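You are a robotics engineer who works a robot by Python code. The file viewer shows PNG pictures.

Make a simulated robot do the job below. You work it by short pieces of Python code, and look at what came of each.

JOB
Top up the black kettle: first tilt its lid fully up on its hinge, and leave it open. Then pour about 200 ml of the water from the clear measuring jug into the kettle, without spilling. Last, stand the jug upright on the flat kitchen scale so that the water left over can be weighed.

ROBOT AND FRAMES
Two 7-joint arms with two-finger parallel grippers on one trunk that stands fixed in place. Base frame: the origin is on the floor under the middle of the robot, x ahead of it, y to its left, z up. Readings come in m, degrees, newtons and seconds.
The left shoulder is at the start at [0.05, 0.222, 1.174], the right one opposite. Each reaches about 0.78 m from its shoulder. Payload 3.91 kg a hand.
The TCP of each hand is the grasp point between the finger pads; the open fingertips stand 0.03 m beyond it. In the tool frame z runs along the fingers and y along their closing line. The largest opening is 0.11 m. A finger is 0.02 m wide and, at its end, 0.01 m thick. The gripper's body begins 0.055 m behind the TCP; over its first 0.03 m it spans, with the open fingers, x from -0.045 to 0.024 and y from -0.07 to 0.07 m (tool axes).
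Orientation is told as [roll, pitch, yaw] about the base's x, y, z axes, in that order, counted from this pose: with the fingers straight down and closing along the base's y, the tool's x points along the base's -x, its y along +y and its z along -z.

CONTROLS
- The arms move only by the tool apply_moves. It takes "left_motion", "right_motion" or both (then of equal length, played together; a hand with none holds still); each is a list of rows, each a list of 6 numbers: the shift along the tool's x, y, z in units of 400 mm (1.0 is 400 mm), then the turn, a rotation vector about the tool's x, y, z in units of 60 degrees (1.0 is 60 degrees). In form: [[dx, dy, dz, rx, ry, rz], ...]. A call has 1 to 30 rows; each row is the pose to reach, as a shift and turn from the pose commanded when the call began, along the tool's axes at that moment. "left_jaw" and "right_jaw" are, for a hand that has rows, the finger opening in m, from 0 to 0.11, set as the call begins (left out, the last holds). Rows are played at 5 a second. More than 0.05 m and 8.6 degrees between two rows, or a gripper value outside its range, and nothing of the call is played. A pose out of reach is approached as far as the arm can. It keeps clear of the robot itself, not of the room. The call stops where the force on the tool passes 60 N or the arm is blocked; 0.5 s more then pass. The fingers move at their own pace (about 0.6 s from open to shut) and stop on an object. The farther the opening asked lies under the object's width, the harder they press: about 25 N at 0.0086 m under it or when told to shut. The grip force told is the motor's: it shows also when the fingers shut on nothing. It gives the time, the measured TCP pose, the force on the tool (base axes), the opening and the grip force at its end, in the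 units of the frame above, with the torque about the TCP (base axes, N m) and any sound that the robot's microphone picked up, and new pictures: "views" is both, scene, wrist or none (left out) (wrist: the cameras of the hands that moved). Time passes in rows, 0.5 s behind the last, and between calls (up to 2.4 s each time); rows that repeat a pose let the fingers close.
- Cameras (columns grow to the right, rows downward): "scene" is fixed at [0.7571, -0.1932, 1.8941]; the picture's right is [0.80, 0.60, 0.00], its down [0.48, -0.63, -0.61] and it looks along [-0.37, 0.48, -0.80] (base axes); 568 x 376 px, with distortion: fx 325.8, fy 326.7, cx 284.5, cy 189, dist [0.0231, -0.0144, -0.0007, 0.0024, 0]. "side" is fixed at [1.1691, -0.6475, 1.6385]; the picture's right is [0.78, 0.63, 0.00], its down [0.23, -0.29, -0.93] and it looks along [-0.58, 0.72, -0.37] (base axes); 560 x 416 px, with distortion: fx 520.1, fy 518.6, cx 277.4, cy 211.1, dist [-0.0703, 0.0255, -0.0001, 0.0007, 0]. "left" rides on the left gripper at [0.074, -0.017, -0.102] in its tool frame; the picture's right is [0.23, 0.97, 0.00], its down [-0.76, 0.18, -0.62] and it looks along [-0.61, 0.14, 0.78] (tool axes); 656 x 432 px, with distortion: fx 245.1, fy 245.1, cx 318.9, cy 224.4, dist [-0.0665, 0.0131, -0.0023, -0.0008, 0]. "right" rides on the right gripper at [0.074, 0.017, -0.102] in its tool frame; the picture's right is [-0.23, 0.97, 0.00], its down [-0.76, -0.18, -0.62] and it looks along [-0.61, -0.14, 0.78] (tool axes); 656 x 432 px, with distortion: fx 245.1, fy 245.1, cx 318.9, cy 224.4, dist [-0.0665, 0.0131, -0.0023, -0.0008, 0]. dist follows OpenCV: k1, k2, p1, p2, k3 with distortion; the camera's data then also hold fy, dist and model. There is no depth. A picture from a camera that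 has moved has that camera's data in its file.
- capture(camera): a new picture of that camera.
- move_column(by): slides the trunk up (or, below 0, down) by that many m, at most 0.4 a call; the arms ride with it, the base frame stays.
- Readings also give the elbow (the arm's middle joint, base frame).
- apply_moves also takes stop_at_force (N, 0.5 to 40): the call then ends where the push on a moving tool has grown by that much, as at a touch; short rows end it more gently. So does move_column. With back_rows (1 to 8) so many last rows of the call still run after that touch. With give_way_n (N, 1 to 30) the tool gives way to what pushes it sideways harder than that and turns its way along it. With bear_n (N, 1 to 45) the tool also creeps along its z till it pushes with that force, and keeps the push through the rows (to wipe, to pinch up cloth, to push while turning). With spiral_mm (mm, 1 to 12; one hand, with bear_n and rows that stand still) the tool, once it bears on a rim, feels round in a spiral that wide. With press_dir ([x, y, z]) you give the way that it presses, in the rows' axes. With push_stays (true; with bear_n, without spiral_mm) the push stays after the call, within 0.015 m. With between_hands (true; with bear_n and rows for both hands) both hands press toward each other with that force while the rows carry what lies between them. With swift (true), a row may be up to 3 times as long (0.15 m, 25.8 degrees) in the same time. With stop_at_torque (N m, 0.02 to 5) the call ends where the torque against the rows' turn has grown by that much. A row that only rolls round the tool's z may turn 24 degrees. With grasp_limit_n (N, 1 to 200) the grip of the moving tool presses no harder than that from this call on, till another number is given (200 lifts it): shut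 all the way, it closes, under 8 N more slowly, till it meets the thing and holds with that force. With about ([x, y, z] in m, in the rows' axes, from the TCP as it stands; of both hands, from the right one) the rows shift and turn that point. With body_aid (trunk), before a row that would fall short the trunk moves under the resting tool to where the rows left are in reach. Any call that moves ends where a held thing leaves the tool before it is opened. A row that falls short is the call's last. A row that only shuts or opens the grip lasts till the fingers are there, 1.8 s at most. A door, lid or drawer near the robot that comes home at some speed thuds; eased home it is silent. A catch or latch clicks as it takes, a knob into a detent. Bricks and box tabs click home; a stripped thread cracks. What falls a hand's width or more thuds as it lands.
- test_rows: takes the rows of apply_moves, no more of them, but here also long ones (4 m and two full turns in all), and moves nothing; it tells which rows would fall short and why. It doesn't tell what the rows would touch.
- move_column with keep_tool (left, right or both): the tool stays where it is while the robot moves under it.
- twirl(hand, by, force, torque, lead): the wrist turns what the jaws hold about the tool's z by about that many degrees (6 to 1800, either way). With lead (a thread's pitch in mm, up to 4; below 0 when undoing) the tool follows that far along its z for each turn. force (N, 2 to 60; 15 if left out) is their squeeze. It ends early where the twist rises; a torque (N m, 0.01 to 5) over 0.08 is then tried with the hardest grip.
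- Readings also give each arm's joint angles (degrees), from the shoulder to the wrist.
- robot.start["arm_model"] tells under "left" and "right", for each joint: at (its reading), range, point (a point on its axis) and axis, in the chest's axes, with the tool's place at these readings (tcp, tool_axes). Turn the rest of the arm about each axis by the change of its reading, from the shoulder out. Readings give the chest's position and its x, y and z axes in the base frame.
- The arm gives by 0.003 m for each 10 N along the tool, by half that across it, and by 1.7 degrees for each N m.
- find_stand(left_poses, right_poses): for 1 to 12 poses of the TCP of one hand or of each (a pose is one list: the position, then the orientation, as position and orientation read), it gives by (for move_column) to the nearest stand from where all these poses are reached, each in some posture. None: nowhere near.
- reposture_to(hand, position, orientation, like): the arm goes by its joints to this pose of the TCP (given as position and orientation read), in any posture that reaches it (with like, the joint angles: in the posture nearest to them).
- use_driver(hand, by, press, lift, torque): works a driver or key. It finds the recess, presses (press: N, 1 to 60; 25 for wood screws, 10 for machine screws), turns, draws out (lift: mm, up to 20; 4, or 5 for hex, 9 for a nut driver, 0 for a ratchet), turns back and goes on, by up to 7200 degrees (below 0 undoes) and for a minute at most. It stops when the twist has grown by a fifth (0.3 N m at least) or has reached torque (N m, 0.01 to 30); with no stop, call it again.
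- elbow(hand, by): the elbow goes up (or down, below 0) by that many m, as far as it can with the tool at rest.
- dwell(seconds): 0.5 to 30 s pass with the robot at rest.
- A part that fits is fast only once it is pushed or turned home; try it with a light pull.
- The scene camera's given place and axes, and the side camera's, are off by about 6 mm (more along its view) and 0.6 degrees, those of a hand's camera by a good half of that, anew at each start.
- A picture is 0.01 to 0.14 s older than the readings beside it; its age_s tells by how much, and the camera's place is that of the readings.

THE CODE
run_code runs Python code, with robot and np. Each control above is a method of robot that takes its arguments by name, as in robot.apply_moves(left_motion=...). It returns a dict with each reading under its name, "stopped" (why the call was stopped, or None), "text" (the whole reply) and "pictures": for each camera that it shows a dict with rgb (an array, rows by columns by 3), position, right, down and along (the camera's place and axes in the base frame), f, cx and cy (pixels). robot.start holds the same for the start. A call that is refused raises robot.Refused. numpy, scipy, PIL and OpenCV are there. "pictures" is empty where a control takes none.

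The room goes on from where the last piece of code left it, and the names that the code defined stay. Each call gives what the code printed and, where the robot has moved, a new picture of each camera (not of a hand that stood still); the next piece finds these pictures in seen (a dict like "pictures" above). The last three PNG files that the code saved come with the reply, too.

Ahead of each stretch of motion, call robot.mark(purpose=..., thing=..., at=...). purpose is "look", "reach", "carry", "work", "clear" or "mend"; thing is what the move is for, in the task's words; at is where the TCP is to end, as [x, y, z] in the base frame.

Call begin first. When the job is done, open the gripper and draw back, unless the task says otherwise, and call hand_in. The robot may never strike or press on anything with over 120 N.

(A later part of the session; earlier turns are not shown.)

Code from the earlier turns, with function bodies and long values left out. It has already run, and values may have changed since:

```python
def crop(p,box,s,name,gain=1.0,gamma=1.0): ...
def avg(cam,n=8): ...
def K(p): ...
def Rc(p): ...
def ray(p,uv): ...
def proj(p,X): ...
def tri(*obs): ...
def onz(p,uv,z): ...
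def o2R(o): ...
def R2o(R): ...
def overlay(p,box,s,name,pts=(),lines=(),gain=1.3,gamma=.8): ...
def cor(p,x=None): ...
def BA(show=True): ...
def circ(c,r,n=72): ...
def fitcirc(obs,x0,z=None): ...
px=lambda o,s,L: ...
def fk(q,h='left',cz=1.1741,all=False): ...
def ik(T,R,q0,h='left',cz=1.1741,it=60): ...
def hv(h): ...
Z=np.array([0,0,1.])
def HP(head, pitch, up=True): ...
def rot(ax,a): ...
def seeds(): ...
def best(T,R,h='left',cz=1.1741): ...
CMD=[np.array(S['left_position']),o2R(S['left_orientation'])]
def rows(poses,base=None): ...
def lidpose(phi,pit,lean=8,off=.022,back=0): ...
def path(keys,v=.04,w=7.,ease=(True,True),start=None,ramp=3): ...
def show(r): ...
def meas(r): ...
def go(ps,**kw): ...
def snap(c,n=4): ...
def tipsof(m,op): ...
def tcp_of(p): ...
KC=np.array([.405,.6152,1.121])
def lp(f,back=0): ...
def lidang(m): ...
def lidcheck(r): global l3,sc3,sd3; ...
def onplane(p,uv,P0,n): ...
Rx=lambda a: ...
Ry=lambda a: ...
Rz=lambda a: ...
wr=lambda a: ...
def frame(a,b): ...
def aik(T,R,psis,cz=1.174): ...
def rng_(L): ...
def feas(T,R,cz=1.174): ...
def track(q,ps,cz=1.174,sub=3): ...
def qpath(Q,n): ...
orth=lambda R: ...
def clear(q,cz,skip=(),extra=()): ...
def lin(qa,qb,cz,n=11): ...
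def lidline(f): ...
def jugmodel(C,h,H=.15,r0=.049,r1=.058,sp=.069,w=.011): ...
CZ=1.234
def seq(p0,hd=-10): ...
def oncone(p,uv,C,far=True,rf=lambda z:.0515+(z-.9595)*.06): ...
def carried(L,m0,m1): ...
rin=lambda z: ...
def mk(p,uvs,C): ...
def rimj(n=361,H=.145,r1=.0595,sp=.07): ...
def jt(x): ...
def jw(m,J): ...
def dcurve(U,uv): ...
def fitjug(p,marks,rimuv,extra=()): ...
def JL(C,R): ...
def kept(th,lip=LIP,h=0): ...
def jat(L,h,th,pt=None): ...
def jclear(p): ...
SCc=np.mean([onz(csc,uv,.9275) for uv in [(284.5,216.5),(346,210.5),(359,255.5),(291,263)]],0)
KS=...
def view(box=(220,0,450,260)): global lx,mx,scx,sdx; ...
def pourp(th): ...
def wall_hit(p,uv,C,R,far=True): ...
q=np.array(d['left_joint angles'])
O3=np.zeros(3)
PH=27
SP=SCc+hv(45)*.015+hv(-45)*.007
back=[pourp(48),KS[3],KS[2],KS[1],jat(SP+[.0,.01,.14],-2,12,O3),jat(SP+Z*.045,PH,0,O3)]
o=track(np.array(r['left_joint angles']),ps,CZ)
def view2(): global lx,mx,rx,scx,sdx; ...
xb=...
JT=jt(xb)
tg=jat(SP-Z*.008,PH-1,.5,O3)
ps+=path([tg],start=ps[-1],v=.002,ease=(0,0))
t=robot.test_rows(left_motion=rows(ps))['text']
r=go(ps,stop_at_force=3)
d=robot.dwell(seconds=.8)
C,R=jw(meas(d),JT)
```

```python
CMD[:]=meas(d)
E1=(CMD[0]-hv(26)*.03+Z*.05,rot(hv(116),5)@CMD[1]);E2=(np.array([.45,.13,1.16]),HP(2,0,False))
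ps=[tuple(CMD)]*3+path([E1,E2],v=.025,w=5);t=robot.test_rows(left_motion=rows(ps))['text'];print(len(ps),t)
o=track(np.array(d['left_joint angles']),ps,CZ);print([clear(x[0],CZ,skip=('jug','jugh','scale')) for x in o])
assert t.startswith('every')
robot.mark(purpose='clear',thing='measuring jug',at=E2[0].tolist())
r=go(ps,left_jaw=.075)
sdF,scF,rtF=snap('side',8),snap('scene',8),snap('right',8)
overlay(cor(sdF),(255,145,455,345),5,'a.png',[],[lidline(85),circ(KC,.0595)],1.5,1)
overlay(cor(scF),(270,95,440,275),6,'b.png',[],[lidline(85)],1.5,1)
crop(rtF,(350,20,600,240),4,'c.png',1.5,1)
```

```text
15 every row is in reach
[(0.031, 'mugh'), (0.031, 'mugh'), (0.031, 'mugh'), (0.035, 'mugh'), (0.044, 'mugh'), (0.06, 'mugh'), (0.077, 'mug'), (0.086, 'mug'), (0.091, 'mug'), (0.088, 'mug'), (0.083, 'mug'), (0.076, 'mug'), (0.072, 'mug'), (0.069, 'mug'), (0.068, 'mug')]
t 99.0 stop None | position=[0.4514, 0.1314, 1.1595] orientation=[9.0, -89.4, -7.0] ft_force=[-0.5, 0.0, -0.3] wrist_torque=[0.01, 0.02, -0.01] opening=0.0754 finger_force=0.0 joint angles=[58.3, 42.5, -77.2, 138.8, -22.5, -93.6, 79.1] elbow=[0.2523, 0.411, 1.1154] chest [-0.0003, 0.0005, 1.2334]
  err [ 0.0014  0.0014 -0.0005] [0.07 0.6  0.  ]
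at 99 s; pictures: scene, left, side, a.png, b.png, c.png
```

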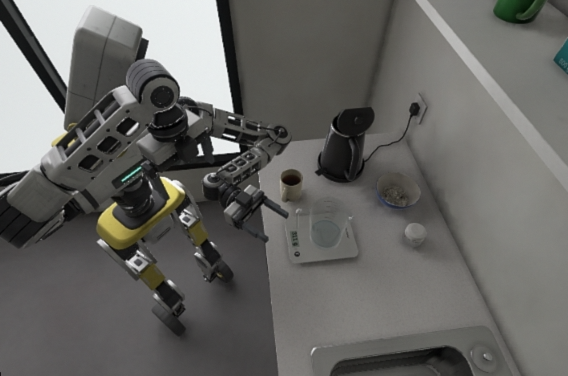

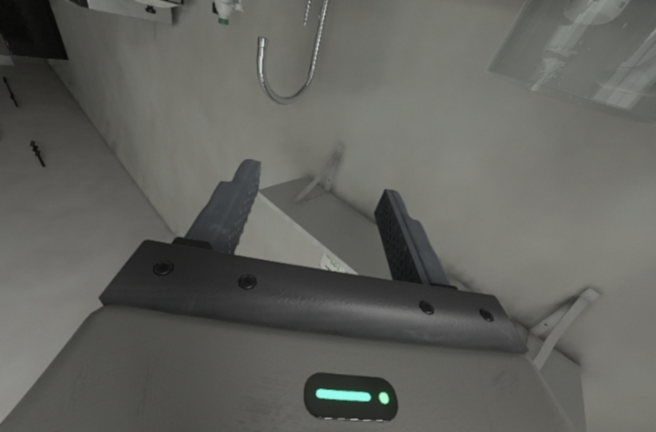

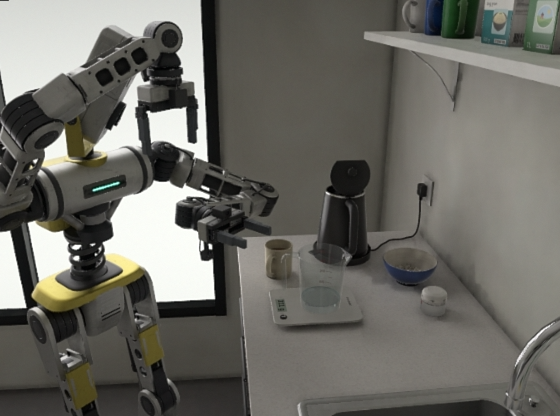

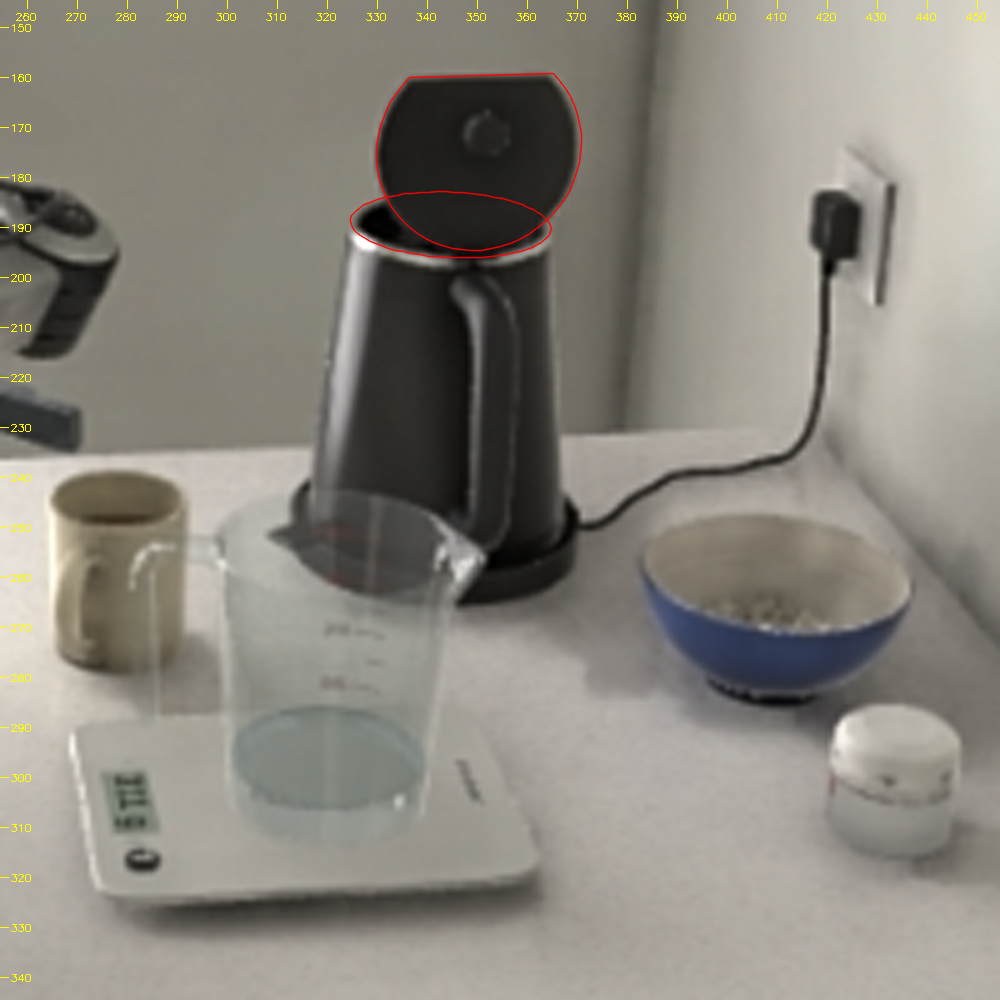

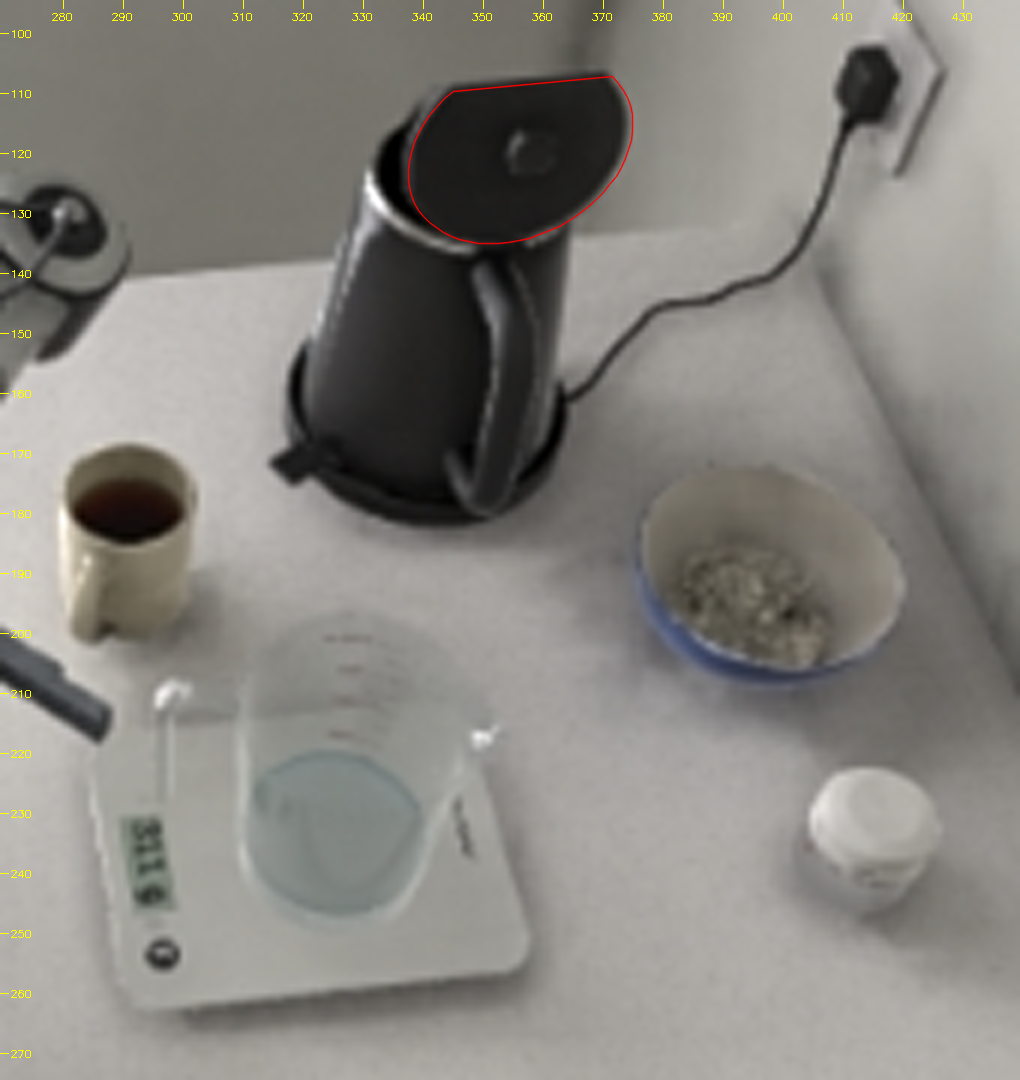

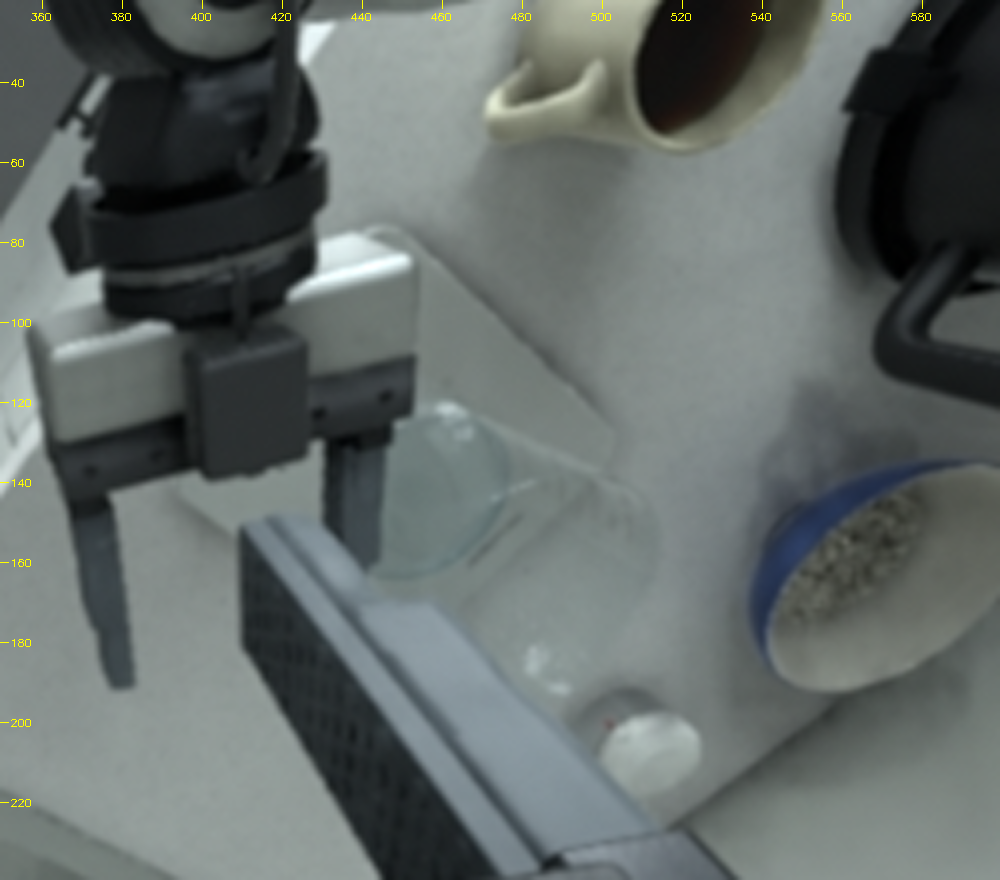

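Request:
hand_in()

```text
Handed in.
```

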